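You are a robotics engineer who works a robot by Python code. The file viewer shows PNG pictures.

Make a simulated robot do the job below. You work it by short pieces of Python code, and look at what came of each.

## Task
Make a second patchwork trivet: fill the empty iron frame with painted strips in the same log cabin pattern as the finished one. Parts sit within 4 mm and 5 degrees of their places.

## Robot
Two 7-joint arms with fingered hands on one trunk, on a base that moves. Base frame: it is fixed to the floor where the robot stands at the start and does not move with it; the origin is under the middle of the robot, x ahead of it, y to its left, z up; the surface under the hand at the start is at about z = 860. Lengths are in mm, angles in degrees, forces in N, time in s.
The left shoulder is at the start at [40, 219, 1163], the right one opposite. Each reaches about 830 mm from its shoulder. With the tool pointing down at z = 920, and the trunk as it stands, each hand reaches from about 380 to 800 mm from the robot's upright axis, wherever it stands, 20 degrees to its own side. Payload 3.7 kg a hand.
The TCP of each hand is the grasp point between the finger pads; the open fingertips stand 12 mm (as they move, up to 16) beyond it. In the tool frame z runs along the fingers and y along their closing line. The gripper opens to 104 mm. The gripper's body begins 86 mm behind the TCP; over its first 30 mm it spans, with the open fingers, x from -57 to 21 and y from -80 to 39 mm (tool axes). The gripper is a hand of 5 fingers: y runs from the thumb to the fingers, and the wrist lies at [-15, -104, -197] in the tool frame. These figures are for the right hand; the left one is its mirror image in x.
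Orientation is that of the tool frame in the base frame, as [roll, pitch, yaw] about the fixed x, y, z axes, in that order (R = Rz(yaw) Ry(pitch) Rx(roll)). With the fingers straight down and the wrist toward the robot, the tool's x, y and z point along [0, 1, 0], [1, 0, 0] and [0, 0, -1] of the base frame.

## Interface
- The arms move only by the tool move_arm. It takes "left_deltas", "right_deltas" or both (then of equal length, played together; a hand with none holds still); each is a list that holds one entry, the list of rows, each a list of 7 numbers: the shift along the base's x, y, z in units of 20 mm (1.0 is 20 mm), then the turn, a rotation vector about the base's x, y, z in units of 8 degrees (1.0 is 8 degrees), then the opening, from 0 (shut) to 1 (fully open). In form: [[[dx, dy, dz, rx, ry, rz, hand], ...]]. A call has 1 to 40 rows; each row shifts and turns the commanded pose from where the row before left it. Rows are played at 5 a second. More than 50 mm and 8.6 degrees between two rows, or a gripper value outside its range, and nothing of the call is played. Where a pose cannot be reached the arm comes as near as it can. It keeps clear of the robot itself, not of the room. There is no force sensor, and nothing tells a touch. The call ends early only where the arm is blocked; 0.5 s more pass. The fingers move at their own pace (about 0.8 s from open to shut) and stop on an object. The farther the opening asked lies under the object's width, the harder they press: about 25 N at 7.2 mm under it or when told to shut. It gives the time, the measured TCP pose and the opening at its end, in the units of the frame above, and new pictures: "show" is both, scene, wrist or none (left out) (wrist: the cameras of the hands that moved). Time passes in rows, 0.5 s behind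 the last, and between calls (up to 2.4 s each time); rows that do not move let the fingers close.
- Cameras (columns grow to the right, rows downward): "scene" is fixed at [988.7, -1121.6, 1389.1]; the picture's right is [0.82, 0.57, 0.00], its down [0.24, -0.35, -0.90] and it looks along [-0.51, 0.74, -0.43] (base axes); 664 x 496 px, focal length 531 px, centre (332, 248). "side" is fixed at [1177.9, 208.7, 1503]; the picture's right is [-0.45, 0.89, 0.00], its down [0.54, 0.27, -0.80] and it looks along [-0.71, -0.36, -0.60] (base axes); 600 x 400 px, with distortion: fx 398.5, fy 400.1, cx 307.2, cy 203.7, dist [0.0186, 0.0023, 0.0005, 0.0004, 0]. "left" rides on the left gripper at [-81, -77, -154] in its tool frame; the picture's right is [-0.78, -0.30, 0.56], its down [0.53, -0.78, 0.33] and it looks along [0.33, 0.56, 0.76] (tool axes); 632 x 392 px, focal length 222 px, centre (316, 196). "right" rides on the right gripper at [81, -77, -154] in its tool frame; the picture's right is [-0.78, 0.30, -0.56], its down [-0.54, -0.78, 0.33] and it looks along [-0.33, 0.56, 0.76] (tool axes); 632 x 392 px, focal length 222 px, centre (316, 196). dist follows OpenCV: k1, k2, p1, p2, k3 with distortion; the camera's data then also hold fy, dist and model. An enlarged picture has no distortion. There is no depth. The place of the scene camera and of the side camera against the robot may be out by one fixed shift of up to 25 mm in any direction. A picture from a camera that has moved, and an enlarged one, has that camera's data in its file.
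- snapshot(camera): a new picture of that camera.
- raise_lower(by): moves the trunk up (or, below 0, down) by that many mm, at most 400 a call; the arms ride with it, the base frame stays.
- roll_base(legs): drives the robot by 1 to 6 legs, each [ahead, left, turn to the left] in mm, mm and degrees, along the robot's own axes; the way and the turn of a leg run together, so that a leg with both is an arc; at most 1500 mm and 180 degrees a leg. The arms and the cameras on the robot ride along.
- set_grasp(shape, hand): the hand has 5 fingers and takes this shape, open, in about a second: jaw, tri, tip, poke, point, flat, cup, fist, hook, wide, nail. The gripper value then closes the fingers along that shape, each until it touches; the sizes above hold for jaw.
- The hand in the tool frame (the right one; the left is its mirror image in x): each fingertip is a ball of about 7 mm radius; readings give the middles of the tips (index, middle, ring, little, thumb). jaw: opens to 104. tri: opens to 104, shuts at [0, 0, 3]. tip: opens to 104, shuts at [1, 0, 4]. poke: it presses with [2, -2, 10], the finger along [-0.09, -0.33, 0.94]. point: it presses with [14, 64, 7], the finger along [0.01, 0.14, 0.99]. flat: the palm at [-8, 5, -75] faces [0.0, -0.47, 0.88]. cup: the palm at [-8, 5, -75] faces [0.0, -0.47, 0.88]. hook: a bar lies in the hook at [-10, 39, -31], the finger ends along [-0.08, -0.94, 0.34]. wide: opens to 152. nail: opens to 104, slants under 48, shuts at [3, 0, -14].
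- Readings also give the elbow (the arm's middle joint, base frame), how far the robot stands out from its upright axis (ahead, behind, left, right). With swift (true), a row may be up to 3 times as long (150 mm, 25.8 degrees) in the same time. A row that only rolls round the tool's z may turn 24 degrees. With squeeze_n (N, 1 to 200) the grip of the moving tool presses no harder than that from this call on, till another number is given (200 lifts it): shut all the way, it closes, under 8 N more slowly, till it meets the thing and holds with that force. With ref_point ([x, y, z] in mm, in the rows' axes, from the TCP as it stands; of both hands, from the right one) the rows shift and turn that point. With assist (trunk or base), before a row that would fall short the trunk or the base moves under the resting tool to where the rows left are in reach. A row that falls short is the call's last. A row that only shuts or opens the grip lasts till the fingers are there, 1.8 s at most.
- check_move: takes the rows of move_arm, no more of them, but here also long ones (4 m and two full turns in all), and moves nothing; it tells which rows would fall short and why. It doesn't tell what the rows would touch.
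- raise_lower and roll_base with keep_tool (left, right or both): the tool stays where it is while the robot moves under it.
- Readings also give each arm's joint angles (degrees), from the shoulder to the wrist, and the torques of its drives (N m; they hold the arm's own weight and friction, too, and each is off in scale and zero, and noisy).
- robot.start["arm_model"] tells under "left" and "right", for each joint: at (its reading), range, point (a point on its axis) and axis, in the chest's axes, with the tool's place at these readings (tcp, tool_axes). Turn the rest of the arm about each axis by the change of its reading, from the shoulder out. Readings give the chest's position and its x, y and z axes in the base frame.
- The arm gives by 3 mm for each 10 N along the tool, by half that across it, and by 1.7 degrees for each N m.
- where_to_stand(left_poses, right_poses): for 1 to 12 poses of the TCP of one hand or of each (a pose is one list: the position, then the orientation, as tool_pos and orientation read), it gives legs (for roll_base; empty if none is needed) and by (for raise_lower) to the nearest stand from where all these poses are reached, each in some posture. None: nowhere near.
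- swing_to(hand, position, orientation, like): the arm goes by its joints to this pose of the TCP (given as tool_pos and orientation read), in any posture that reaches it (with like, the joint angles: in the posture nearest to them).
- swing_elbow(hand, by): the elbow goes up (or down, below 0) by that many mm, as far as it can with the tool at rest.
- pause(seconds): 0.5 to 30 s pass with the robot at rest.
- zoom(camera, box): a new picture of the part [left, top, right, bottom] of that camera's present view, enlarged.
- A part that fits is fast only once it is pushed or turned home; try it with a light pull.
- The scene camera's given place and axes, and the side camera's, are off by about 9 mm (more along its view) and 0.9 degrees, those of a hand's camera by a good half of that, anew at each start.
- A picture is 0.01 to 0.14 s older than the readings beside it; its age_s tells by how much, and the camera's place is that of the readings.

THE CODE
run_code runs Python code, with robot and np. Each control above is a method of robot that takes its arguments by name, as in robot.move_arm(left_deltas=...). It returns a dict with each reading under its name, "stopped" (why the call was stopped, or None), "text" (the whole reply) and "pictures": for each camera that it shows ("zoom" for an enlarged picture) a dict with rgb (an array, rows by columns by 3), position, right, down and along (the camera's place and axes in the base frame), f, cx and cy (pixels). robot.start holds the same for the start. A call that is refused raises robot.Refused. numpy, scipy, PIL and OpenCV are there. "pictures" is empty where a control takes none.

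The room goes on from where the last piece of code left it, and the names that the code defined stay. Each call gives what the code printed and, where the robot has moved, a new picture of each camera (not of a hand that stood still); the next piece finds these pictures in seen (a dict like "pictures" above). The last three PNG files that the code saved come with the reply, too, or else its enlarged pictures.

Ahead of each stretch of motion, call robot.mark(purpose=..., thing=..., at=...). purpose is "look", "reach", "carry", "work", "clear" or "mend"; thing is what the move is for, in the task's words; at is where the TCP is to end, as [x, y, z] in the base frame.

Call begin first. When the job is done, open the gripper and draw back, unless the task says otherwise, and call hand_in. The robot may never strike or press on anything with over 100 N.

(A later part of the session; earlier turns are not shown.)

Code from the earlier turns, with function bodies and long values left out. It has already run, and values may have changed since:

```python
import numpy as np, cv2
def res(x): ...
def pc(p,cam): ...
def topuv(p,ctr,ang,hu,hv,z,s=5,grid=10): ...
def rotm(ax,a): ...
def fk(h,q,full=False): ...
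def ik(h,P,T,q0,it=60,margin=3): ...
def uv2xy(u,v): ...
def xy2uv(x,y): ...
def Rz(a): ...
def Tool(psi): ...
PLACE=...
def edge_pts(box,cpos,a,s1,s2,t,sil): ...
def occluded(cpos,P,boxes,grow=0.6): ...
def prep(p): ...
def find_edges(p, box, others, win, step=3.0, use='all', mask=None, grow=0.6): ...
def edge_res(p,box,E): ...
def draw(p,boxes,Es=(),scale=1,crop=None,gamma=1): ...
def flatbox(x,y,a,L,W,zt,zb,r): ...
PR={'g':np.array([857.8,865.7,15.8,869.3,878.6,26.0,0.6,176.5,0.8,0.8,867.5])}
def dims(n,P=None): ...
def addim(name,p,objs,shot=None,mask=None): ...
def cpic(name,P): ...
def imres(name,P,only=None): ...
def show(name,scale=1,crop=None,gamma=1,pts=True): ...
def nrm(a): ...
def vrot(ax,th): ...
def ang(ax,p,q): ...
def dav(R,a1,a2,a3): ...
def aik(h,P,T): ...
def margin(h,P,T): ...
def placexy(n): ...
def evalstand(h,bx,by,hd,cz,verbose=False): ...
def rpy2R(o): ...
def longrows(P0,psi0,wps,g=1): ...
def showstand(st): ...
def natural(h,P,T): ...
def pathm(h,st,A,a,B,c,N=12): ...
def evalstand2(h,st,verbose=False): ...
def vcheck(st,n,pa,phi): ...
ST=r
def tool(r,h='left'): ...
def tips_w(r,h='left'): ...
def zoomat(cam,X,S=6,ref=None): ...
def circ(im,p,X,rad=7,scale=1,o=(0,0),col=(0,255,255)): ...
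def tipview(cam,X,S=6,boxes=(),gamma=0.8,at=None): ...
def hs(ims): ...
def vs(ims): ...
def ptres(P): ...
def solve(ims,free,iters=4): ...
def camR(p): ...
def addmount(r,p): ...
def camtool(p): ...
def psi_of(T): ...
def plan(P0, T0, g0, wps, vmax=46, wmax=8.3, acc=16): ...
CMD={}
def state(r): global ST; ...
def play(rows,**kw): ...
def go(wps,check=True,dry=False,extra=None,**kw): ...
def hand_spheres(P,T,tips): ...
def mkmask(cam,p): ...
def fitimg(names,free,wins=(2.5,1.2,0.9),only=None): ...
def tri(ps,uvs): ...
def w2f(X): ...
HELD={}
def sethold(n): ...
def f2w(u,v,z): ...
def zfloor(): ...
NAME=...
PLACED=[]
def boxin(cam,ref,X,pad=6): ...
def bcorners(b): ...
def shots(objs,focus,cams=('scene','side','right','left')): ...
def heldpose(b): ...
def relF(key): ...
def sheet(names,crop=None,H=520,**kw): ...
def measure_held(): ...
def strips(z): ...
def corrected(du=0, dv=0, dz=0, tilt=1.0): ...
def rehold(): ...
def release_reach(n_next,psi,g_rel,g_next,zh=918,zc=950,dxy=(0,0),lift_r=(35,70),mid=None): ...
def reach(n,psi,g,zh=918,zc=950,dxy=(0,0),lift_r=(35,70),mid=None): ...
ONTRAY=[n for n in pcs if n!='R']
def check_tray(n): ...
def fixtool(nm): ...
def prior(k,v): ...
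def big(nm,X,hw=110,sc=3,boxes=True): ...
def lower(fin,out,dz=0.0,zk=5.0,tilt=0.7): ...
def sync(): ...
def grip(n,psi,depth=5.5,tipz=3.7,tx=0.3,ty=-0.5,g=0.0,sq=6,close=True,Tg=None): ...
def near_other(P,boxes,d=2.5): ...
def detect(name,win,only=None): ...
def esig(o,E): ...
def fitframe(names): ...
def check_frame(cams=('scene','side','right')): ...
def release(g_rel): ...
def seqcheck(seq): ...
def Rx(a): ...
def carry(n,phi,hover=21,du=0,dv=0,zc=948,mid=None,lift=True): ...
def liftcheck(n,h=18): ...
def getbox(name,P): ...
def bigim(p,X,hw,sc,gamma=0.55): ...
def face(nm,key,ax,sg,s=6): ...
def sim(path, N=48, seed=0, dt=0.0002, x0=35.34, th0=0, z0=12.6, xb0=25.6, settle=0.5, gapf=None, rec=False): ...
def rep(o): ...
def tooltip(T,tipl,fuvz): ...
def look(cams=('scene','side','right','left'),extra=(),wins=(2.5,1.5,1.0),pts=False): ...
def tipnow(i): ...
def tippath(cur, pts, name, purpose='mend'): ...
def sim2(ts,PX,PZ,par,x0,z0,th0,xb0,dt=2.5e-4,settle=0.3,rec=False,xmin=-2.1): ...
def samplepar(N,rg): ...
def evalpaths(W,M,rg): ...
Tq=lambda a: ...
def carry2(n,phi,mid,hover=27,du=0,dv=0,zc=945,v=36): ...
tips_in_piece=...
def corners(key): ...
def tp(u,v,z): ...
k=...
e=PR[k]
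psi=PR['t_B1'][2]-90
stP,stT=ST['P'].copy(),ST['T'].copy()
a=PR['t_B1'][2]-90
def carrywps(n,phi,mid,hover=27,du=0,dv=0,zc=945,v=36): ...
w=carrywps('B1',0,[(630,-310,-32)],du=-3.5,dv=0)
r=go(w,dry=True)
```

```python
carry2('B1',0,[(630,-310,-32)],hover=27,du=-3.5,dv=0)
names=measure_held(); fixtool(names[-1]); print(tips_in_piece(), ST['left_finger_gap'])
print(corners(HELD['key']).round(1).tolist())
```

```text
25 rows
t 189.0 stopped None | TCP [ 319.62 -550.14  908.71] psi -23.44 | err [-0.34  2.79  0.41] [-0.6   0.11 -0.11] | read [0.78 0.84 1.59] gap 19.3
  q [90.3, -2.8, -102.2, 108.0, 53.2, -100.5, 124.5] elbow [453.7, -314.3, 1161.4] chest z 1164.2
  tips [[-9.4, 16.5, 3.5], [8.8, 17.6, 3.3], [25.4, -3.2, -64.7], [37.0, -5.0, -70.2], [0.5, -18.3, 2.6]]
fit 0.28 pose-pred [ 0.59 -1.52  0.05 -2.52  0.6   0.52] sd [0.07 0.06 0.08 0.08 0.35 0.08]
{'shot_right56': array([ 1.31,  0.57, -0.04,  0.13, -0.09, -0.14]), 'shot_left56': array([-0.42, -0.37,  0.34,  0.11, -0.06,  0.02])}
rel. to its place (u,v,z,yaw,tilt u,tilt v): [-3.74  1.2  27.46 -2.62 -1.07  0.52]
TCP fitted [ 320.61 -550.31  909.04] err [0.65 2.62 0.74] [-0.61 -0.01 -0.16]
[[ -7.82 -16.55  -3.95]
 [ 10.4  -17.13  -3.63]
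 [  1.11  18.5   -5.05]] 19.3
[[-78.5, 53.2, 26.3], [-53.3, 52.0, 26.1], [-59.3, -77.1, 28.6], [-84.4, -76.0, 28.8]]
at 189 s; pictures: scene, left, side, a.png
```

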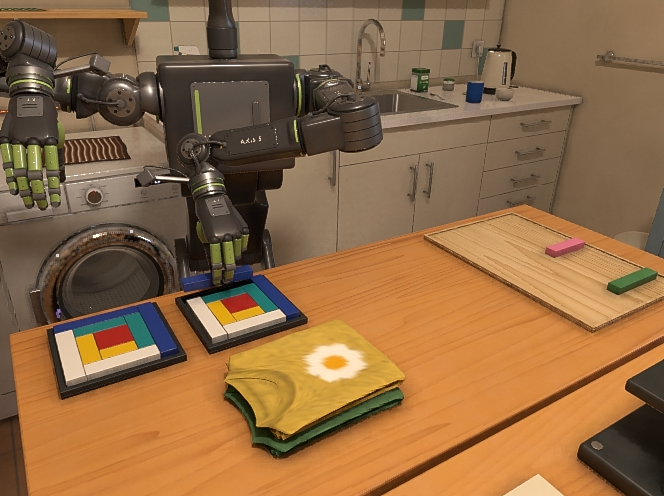

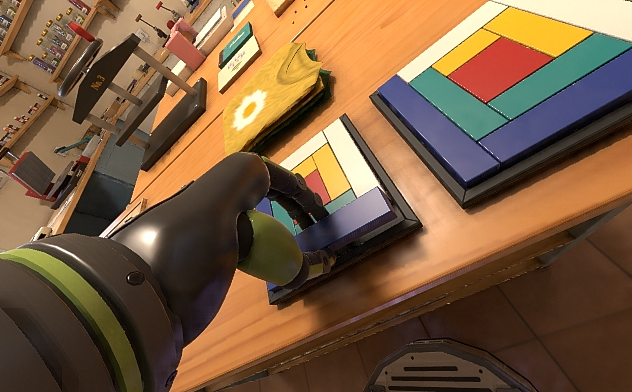

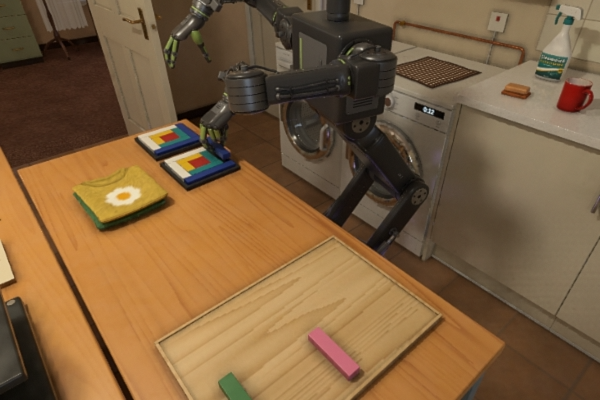

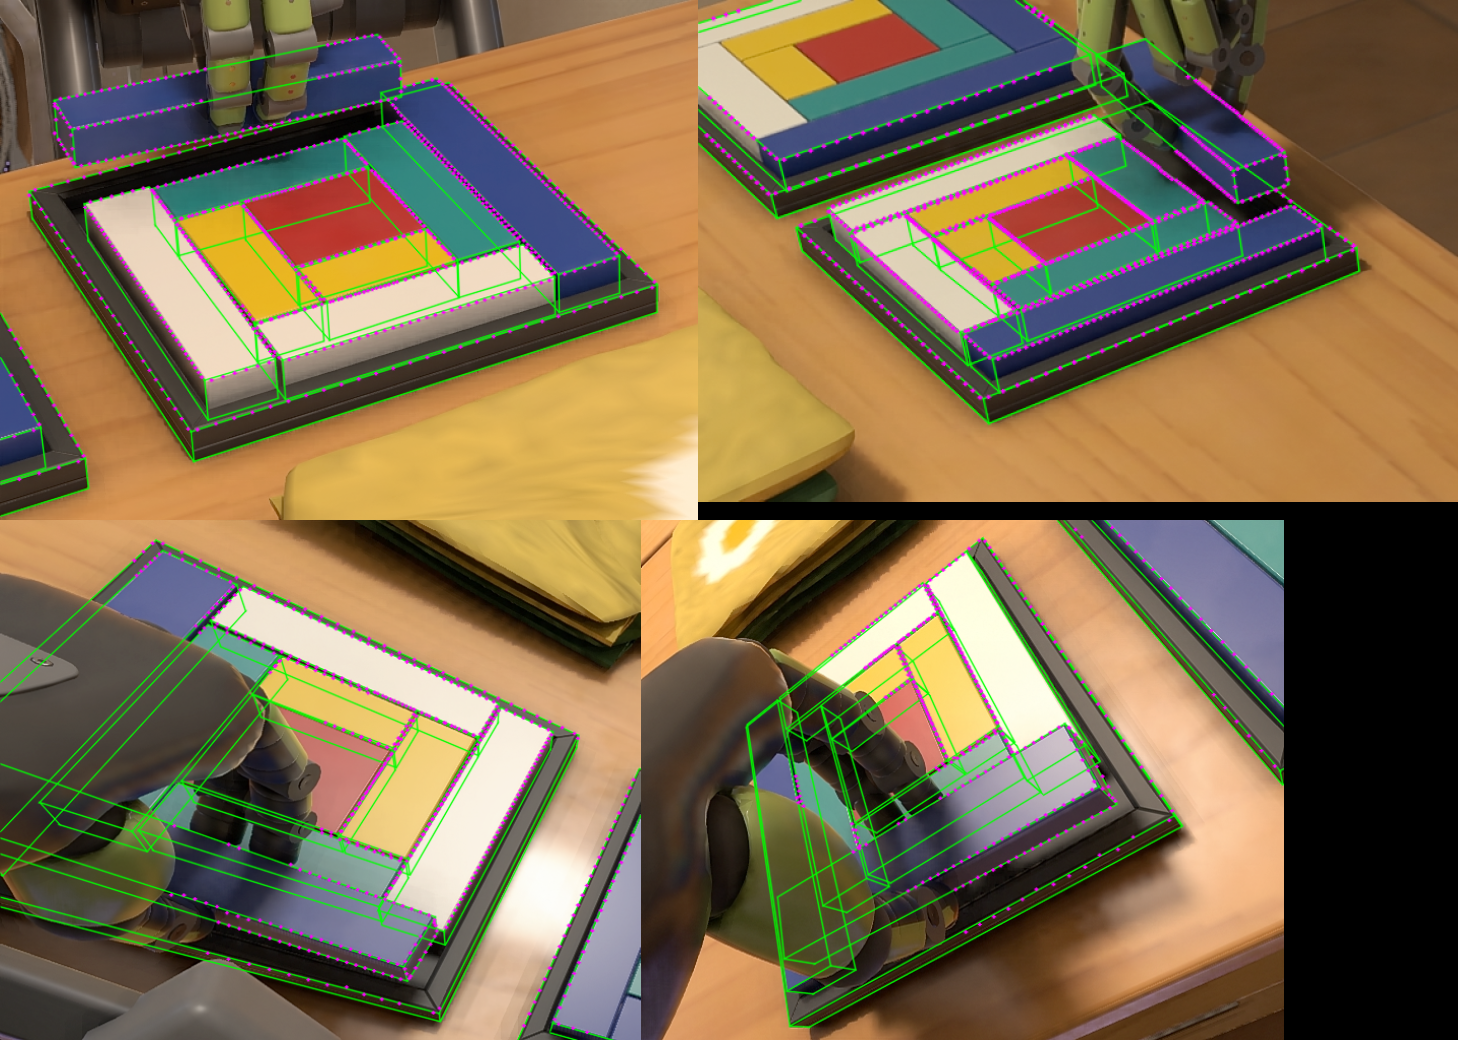

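```python
rehold()
P1,T1=corrected(-3.3,-0.5,21,1.0); P2,T2=corrected(-3.3,-0.5,12.3,1.0)
robot.mark(purpose='carry',thing=NAME['B1'],at=P2.round().tolist())
go([dict(p=P1,T=T1,r=3,v=6),dict(p=P2,T=T2,v=5)])
names=measure_held(); fixtool(names[-1]); print(tips_in_piece(), ST['left_finger_gap'], tipnow([0]),tipnow([1]),tipnow([4]))
print(corners(HELD['key']).round(1).tolist())
```

```text
5 rows
t 190.3 stopped None | TCP [ 320.84 -553.3   892.86] psi -21.26 | err [ 1.15  1.48 -0.25] [-0.33 -0.01 -0.49] | read [-0.14  0.3  -0.46] gap 19.4
  q [81.6, -3.6, -98.2, 104.8, 46.0, -107.3, 120.4] elbow [448.5, -315.4, 1112.6] chest z 1163.5
  tips [[-9.4, 15.8, 3.9], [8.8, 17.6, 3.3], [25.4, -3.2, -64.7], [37.0, -5.0, -70.2], [0.4, -18.6, 3.1]]
fit 0.27 pose-pred [-0.35 -0.77  0.37  1.32 -1.55  2.61] sd [0.08 0.07 0.08 0.09 0.37 0.08]
{'shot_right57': array([ 1.27,  0.6 , -0.26,  0.13, -0.06, -0.14]), 'shot_left57': array([ 0.24, -0.06, -0.37,  0.08, -0.07, -0.  ])}
rel. to its place (u,v,z,yaw,tilt u,tilt v): [-2.31 -2.14 11.63  0.97 -2.35 -1.48]
TCP fitted [ 320.79 -553.6   893.21] err [1.1  1.18 0.09] [-0.34 -0.11 -0.51]
[[ -7.82 -15.89  -5.17]
 [ 10.33 -17.6   -3.61]
 [  1.85  18.55  -5.04]] 19.4 [-51.45 -22.56  23.78] [-50.08  -4.33  24.63] [-86.04 -13.5   22.65]
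[[-80.9, 48.9, 8.6], [-55.7, 49.3, 9.3], [-53.5, -79.9, 14.6], [-78.7, -80.3, 14.0]]
at 190 s; pictures: scene, left, side, a.png
```

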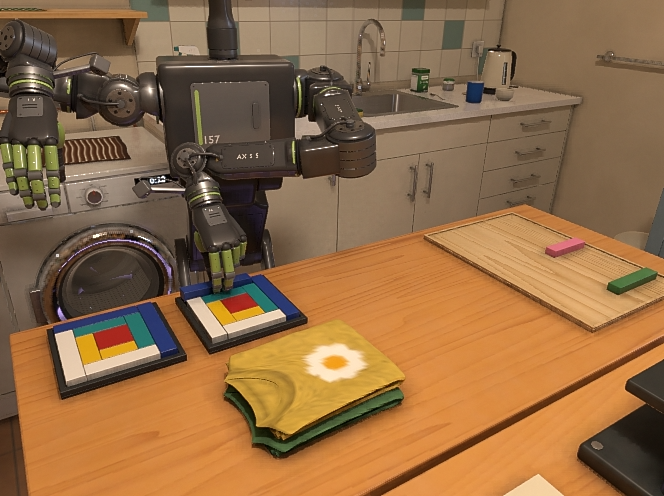

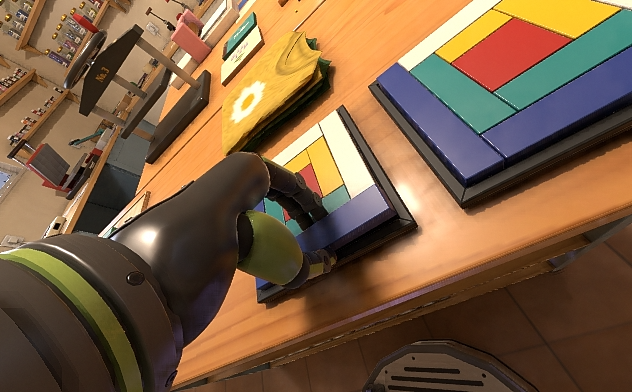

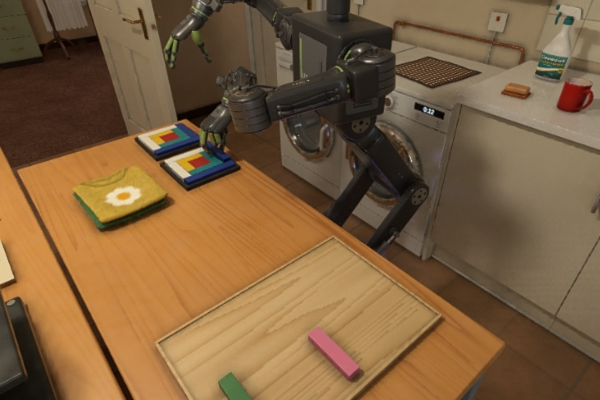

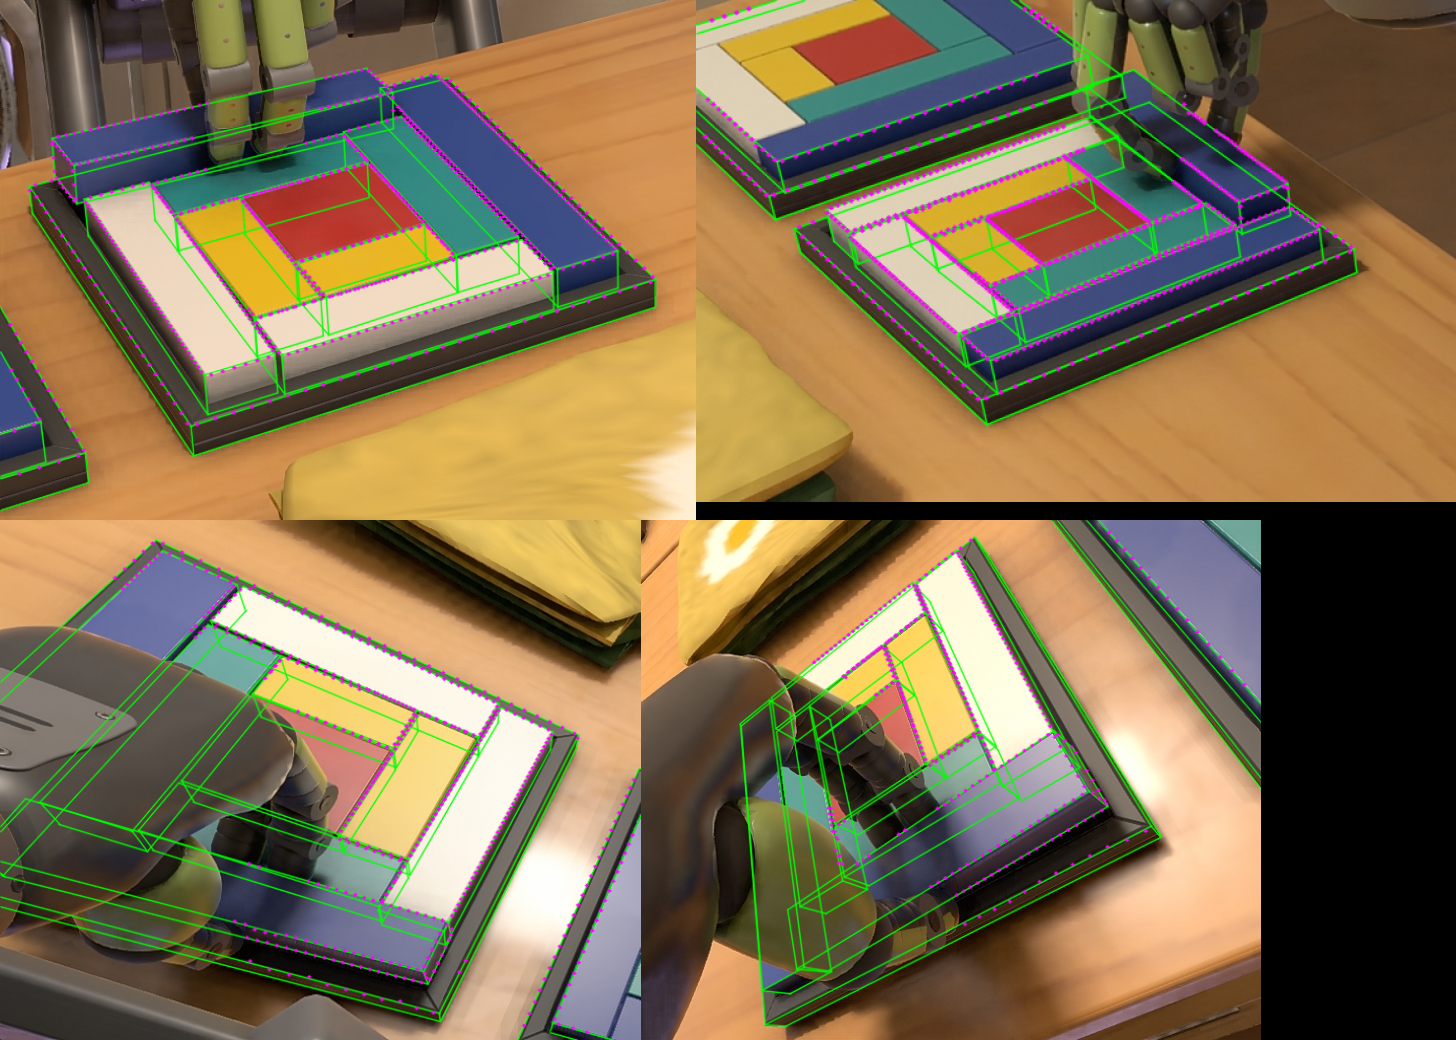

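```python
rehold()
P1,T1=corrected(-2.7,0.3,12.3,0.9); P2,T2=corrected(0.8,0.4,12.2,0.9)
robot.mark(purpose='carry',thing=NAME['B1'],at=P2.round().tolist())
go([dict(p=P1,T=T1,r=1,v=2),dict(p=P2,T=T2,v=1.5)])
names=measure_held(); fixtool(names[-1]); print(tips_in_piece(), ST['left_finger_gap'], tipnow([0]),tipnow([1]),tipnow([4]))
print(corners(HELD['key']).round(1).tolist())
```

```text
11 rows
t 192.8 stopped None | TCP [ 324.58 -551.93  894.54] psi -22.04 | err [0.99 1.97 0.84] [-0.34 -0.09 -0.2 ] | read [-0.68  0.43  0.06] gap 19.4
  q [82.0, -3.6, -97.5, 103.5, 47.9, -107.4, 117.7] elbow [445.4, -315.8, 1116.4] chest z 1163.5
  tips [[-9.4, 15.8, 3.9], [8.8, 17.6, 3.3], [25.4, -3.2, -64.7], [37.0, -5.0, -70.2], [0.4, -18.6, 3.1]]
fit 0.28 pose-pred [-0.84  0.02 -0.12 -0.2   0.22 -0.94] sd [0.08 0.07 0.08 0.09 0.38 0.09]
{'shot_right58': array([ 1.38,  0.71, -0.12,  0.09, -0.11, -0.09]), 'shot_left58': array([ 0.74,  0.35, -0.4 ,  0.01, -0.05,  0.05])}
rel. to its place (u,v,z,yaw,tilt u,tilt v): [-0.41  0.81 12.78  0.14  0.69  0.1 ]
TCP fitted [ 323.87 -552.05  894.39] err [0.28 1.85 0.69] [-0.29 -0.13 -0.23]
[[ -7.81 -16.07  -5.02]
 [ 10.37 -17.72  -3.73]
 [  1.76  18.4   -5.17]] 19.4 [-49.38 -20.02  24.25] [-47.77  -1.85  25.76] [-83.88 -10.53  24.27]
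[[-78.3, 52.5, 13.6], [-53.1, 52.6, 13.5], [-52.7, -76.7, 12.0], [-77.9, -76.8, 12.0]]
at 193 s; pictures: scene, left, side, a.png
```

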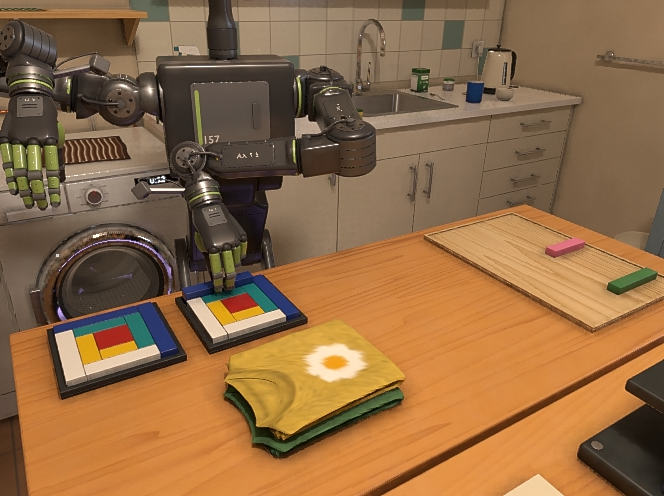

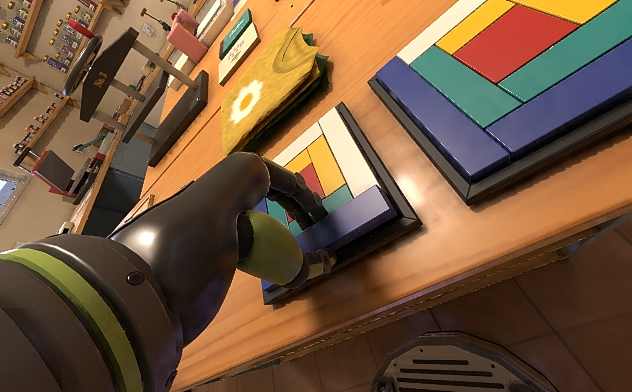

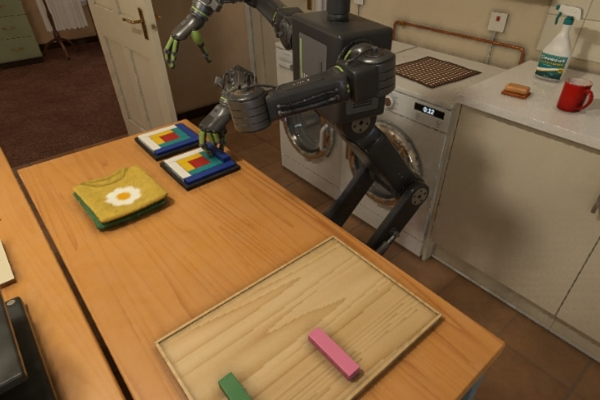

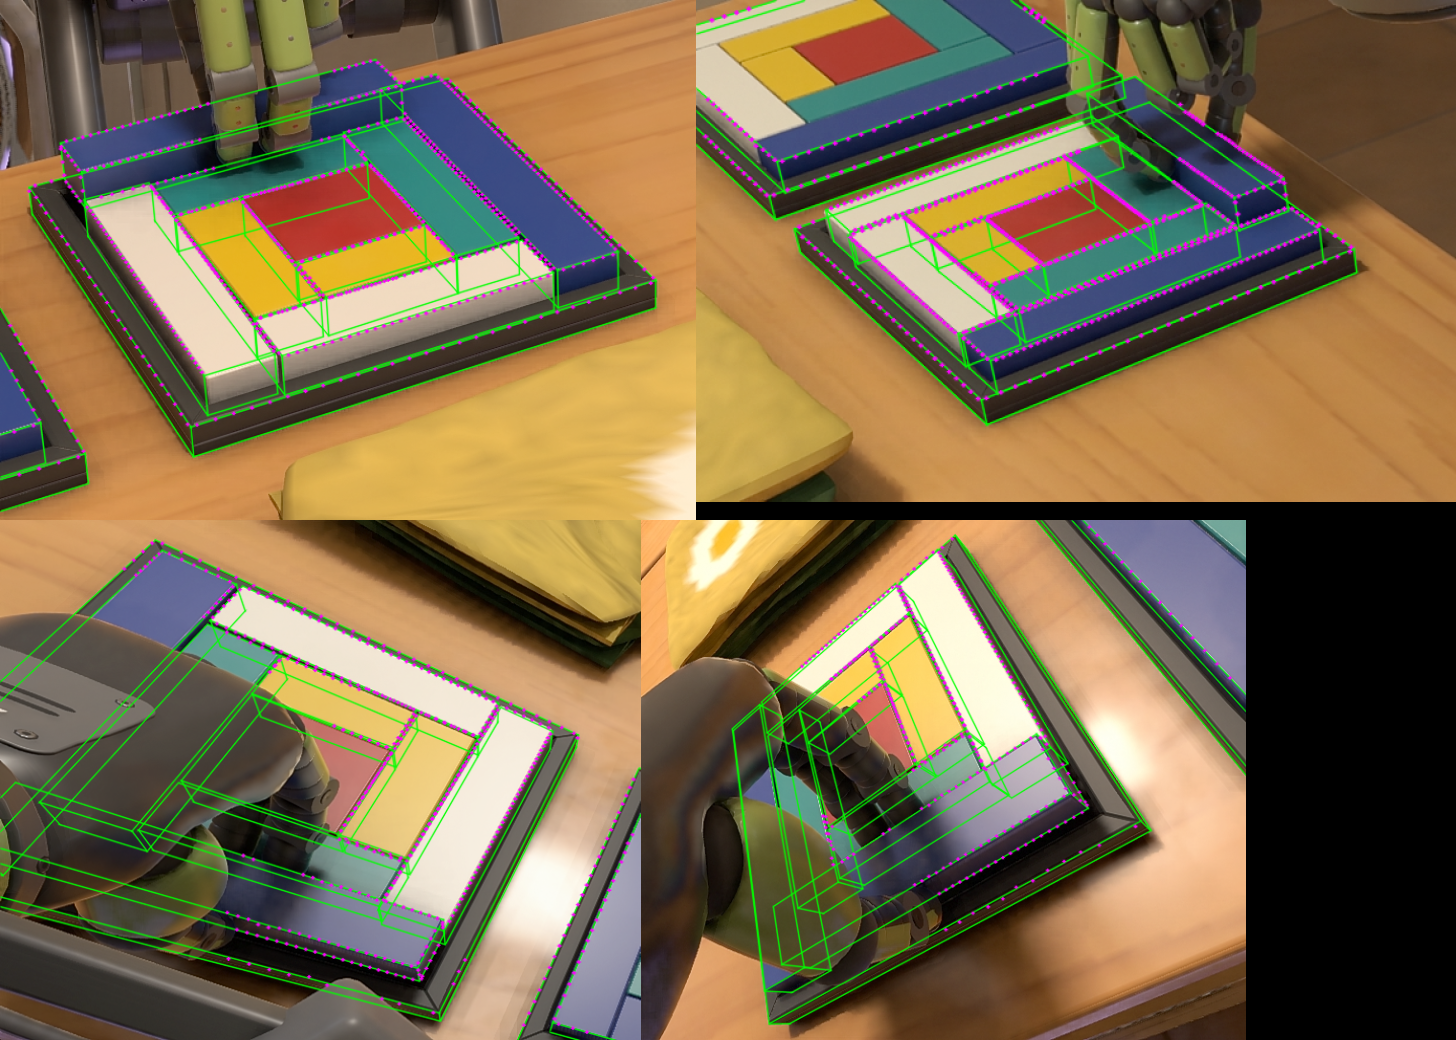

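```python
rehold()
P2,T2=corrected(1.0,0.5,12.2,0.5)
robot.mark(purpose='carry',thing=NAME['B1'],at=P2.round().tolist())
go([dict(p=P2,T=T2,v=1.2)])
names=measure_held(); fixtool(names[-1]); print(tips_in_piece(), ST['left_finger_gap'], tipnow([0]))
C=corners(HELD['key']); print(C.round(1).tolist())
if C[:,0].min()>-77.6 and C[:,1].min()>-77.8 and C[:,2].max()<15:
    play(release(0.32)); PLACED.remove('B1')
    k='h_B1#902'; c,R,h=getbox(HELD['key'],PR)[:3]; q=w2f(c)
    PR[k]=heldpose((f2w(q[0],q[1],zfloor()+8.8),Rz(np.degrees(np.arctan2(R[1,0],R[0,0])))))
    names=look(extra=[k],wins=(4,2.5,1.5,1.0),pts=True)
    print(relF(k)); print(corners(k).round(1).tolist())
```

```text
3 rows
t 193.7 stopped None | TCP [ 325.81 -552.16  894.09] psi -22.60 | err [1.03 2.52 0.97] [-0.19  0.2  -0.63] | read [-1.01  1.36  1.11] gap 19.4
  q [82.0, -2.9, -97.4, 104.0, 47.7, -106.7, 117.2] elbow [447.8, -314.2, 1115.8] chest z 1163.5
  tips [[-9.4, 15.8, 3.9], [8.8, 17.6, 3.3], [25.4, -3.2, -64.7], [37.0, -5.0, -70.2], [0.4, -18.6, 3.1]]
fit 0.29 pose-pred [-0.48  0.08  0.26  0.43 -0.2   0.05] sd [0.08 0.07 0.08 0.09 0.38 0.09]
{'shot_right59': array([ 1.28,  0.77, -0.3 ,  0.14, -0.05, -0.14]), 'shot_left59': array([ 0.24,  0.49, -0.49,  0.06, -0.08, -0.04])}
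rel. to its place (u,v,z,yaw,tilt u,tilt v): [ 0.91  1.3  12.76  0.03  0.27  0.19]
TCP fitted [ 325.36 -551.99  894.32] err [0.58 2.7  1.19] [-0.21  0.1  -0.61]
[[ -7.83 -16.02  -5.09]
 [ 10.33 -17.8   -3.78]
 [  1.99  18.38  -5.18]] 19.4 [-48.12 -19.56  24.18]
[[-76.8, 53.0, 13.1], [-51.6, 53.0, 13.0], [-51.6, -76.3, 12.4], [-76.8, -76.3, 12.5]]
t 195.0 stopped None | TCP [ 325.97 -552.79  894.72] psi -22.41 | err [1.19 1.9  1.6 ] [-0.29  0.23 -0.45] | read [ 0.23  0.29 -0.72] gap 32.9
  q [81.9, -2.9, -97.4, 103.8, 47.6, -106.5, 117.1] elbow [447.8, -314.2, 1115.8] chest z 1163.5
  tips [[-9.0, 23.5, 4.4], [7.7, 24.2, 4.0], [25.2, -5.9, -59.0], [36.4, -8.3, -63.5], [-0.2, -25.0, 3.2]]
   R [ 0.78 -0.37  0.48]
   Y1 [ 0.28 -0.21  1.17]
   Y2 [ 0.84 -0.03 -0.03]
   T1 [ 0.9 -0.3  0.1]
   B2 [-0.3   0.73 -0.05]
   T2 [ 0.94 -0.09  0.13]
   W1 [ 0.42  0.22 -0.32]
   W2 [ 0.92  0.29 -0.2 ]
   h_B1#902 [-64.64 -11.76   7.84] 90.14 [2.31 0.4 ]
TCP fitted [ 326.05 -552.63  894.05] err [1.27 2.05 0.93] [-0.27  0.21 -0.44]
tips [[-39.5  -19.42  23.66]
 [-38.86  -2.74  24.72]
 [-88.04 -10.75  23.68]]
[ 0.43  1.25 -0.47  0.14 -0.4   2.3 ]
[[-77.7, 52.8, -0.4], [-52.6, 52.9, -1.4], [-52.2, -76.4, -0.5], [-77.4, -76.5, 0.5]]
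at 195 s; pictures: scene, left, side, a.png
```

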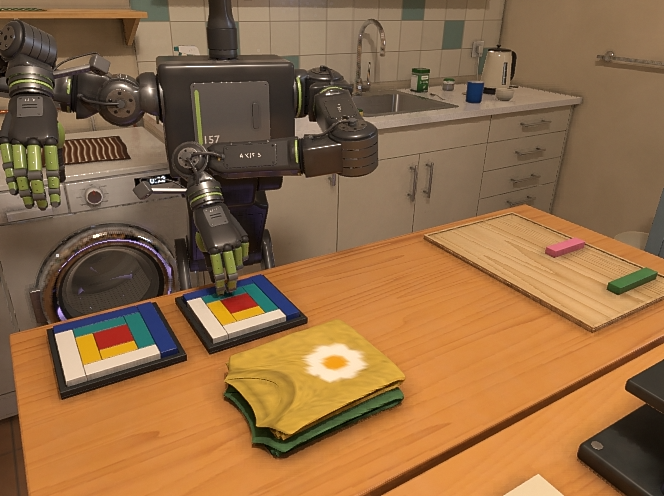

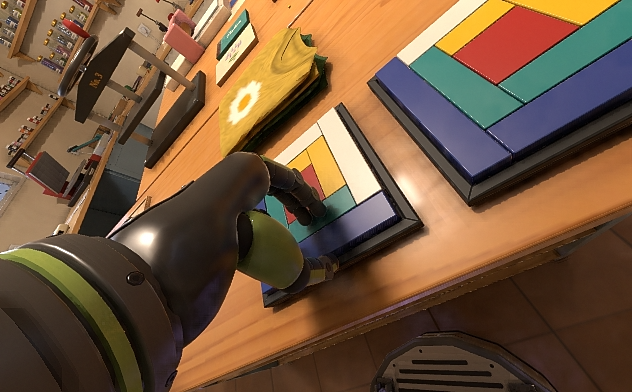

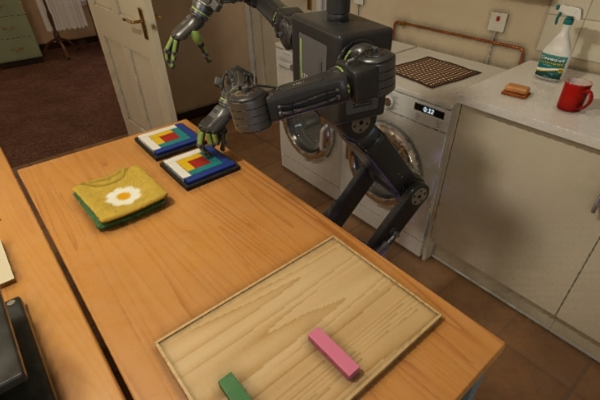

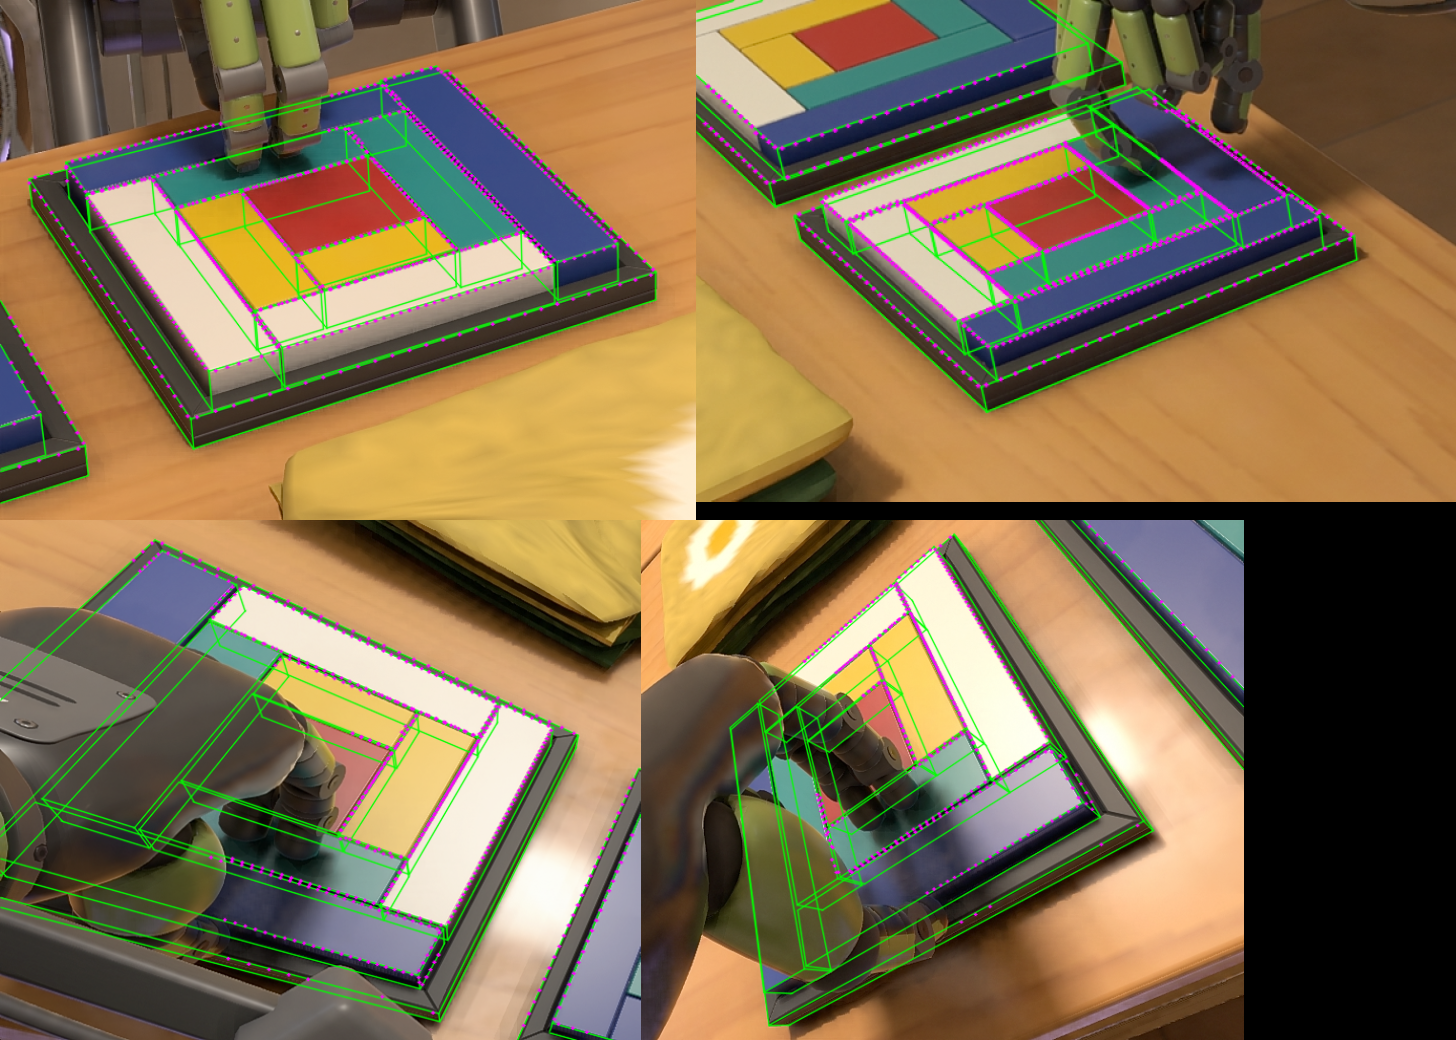

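```python
e=PR[k]; PR['f_B1']=np.array([e[0],e[1],e[3]]); PLACED.append('B1')
P0=CMD['P']; tgt=[490,-400,1010]
robot.mark(purpose='clear',thing=NAME['B1'],at=tgt)
go([dict(p=[P0[0],P0[1],945],r=(32,60),v=25),dict(p=tgt,T=Tool(-40),g=1.0,v=35)])
names=check_frame()
for n in PLACED: print(n,corners('f_'+n)[:,:2].round(1).tolist())
```

```text
11 rows
t 198.2 stopped None | TCP [ 490.95 -397.74 1011.01] psi -39.99 | err [0.95 2.26 1.01] [-0.55 -0.09  0.01] | read [-0.15 -0.06 -0.21] gap 100.4
  q [101.0, 49.6, -93.1, 129.3, 62.4, -80.7, 78.9] elbow [528.5, -44.4, 1208.8] chest z 1165.3
  tips [[-9.2, 57.1, 3.6], [8.5, 58.8, 3.8], [23.9, -7.2, -54.2], [35.5, -8.7, -62.4], [0.5, -59.9, 1.2]]
frame moved [ 0.   -0.05 -0.04]
   R [ 0.64 -0.28  0.32]
   Y1 [ 0.28 -0.12  1.35]
   Y2 [ 0.79 -0.01  0.02]
   T1 [ 1.   -0.15  0.25]
   B2 [-0.29  0.75  0.01]
   T2 [ 1.3  -0.12 -0.24]
   W1 [ 0.44  0.2  -0.28]
   W2 [ 0.93  0.25 -0.21]
   B1 [ 0.89  1.33 -0.26]
R [[-25.1, 25.2], [26.1, 25.5], [26.4, -25.7], [-24.8, -26.0]]
Y1 [[26.1, 25.2], [51.3, 25.8], [52.5, -25.4], [27.3, -26.0]]
Y2 [[52.4, -26.4], [52.4, -51.6], [-24.8, -51.7], [-24.8, -26.5]]
T1 [[-50.8, 25.4], [-25.6, 25.5], [-25.3, -51.7], [-50.5, -51.8]]
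B2 [[77.4, 78.4], [77.4, 53.2], [-78.0, 53.2], [-78.0, 78.4]]
T2 [[53.0, 51.3], [52.9, 26.1], [-50.4, 26.5], [-50.3, 51.7]]
W1 [[77.9, -51.5], [52.7, -51.4], [53.2, 51.9], [78.4, 51.8]]
W2 [[78.7, -52.5], [78.6, -77.7], [-50.8, -77.2], [-50.7, -52.0]]
B1 [[-76.5, 53.0], [-51.3, 52.9], [-51.9, -76.4], [-77.1, -76.3]]
at 198 s; pictures: scene, left, side, b.png
```

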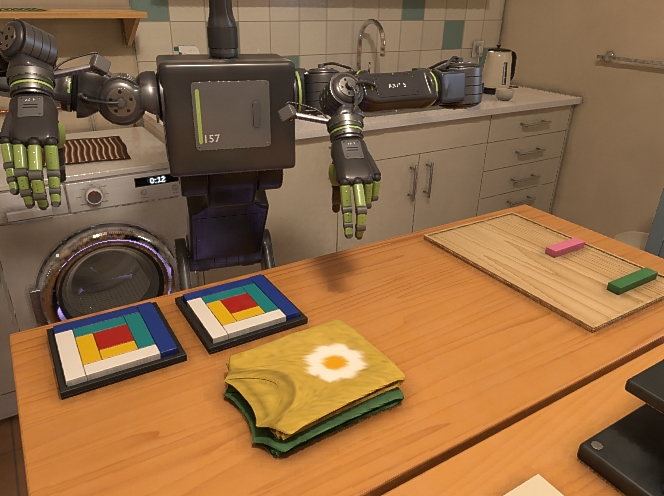

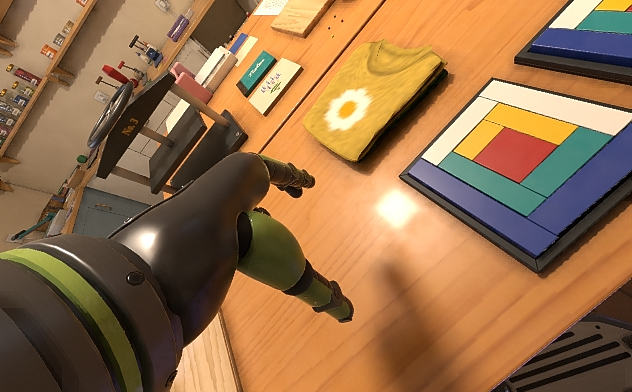

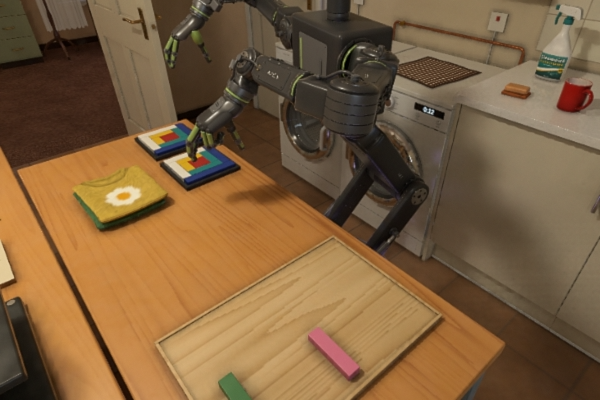

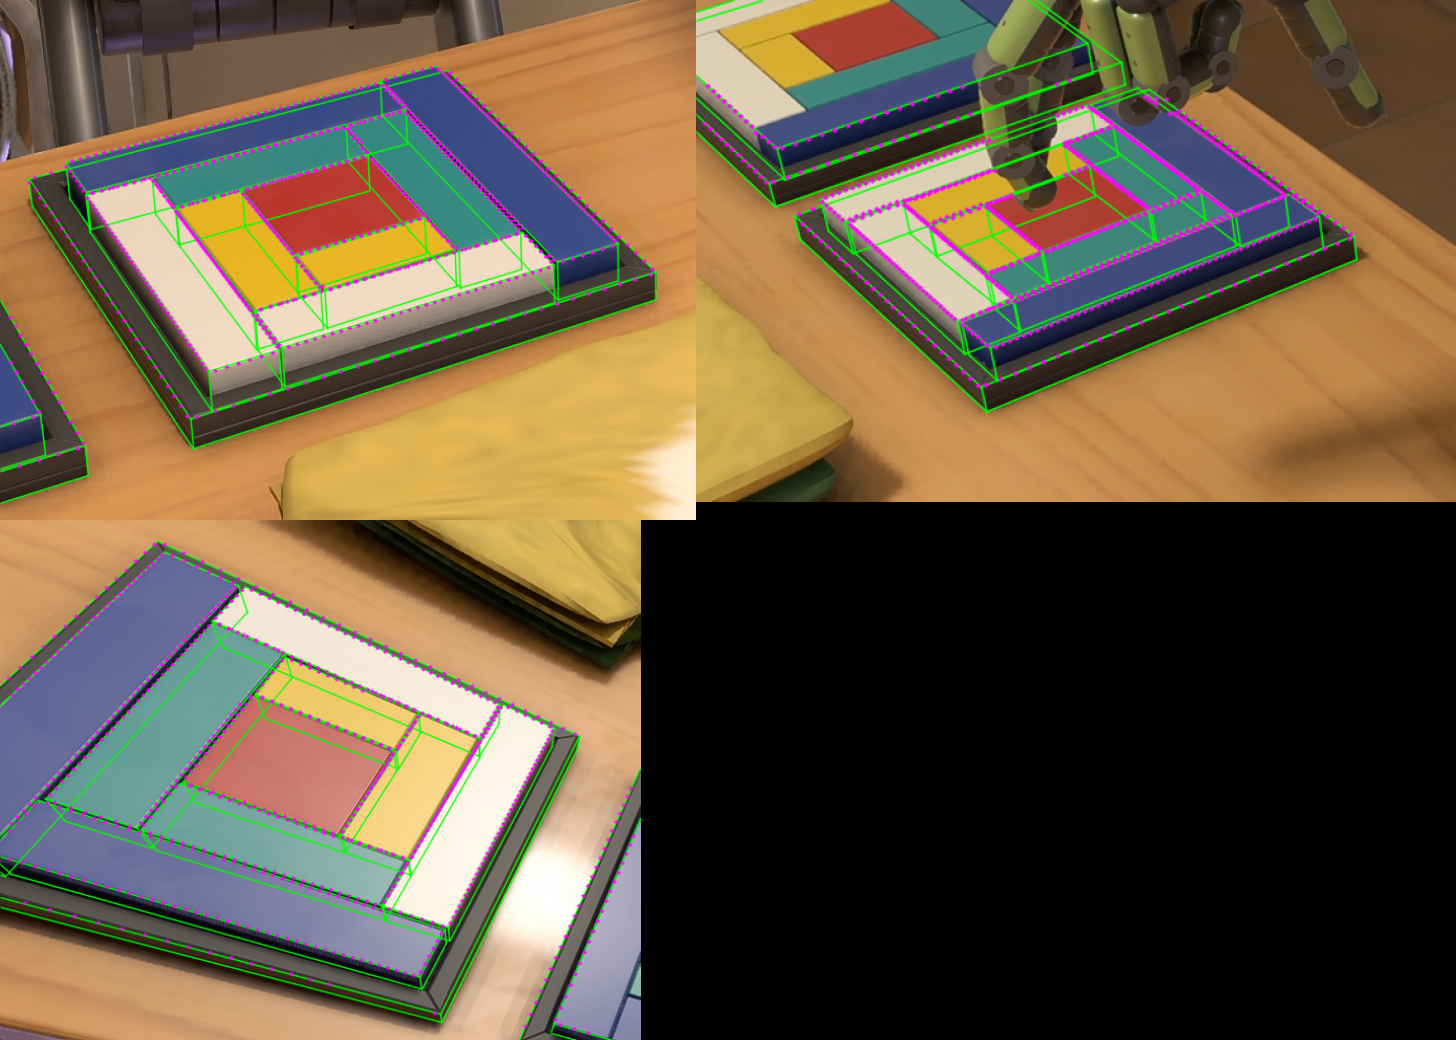

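```python
import cv2
from PIL import Image
print(PR['F'],PR['F0'])
def rect(pic,F,z,S=2.4,H=100):
    n=int(2*H*S); ii,jj=np.meshgrid(np.arange(n),np.arange(n),indexing='ij')
    u=H-ii/S; v=H-jj/S; a=np.radians(F[2])
    X=np.stack([F[0]+u*np.cos(a)-v*np.sin(a),F[1]+u*np.sin(a)+v*np.cos(a),np.full(u.shape,z)],-1)-np.array(pic['position'])
    d=X@np.array(pic['along']); x=pic['cx']+pic['f']*(X@np.array(pic['right']))/d; y=pic['cy']+pic['f']*(X@np.array(pic['down']))/d
    return cv2.remap(np.asarray(pic['rgb']),x.astype(np.float32),y.astype(np.float32),cv2.INTER_CUBIC)
z=robot.zoom(camera='scene',box=[35,240,320,410])['pictures']['zoom']
Image.fromarray(np.asarray(z['rgb'])).save('z1.png')
a=rect(z,PR['F0'],883,H=115,S=2.2); b=rect(z,PR['F'],883,H=115,S=2.2)
Image.fromarray(np.hstack([a,b])).save('z2.png')
z=robot.zoom(camera='left',box=[385,0,632,285])['pictures']['zoom']
Image.fromarray(np.asarray(z['rgb'])).save('z3.png')
print(ST['right_finger_gap'],ST['left_finger_gap'])
```

```text
[ 388.47 -566.98  -22.5 ] [ 304.31 -758.65  -23.06]
103.7 100.4
at 198 s; pictures: z1.png, z2.png, z3.png
```

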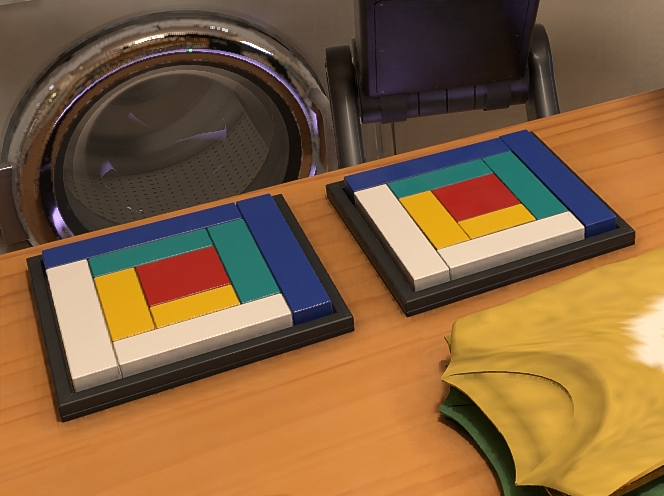

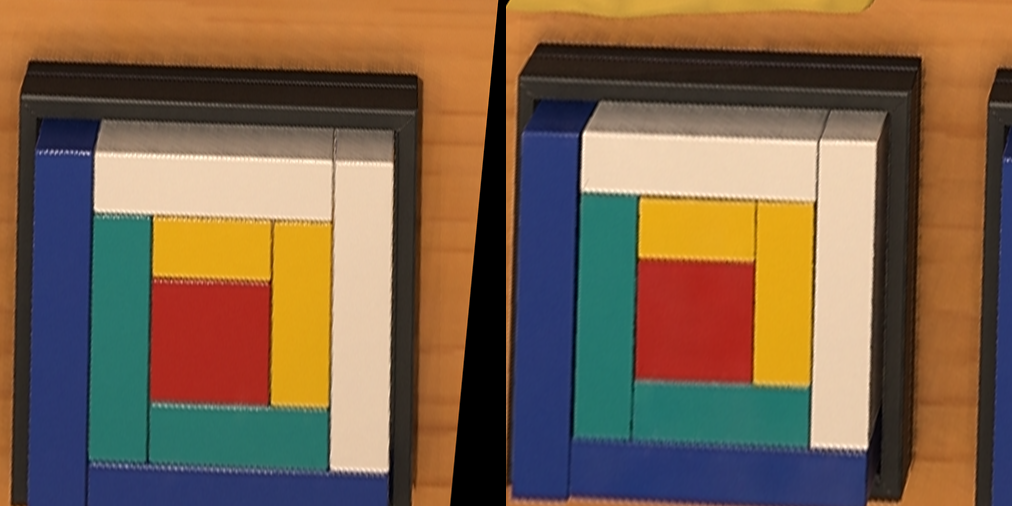

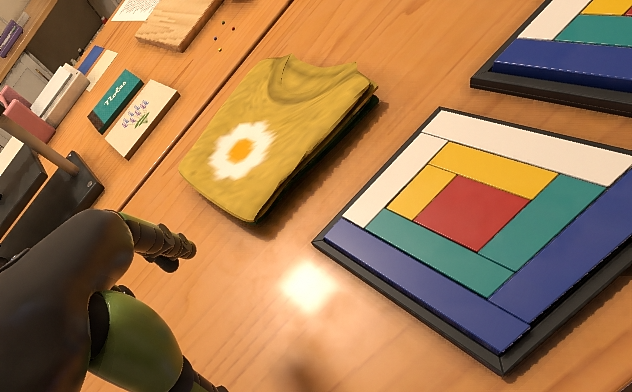

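Request:
hand_in()

```text
Handed in.
```

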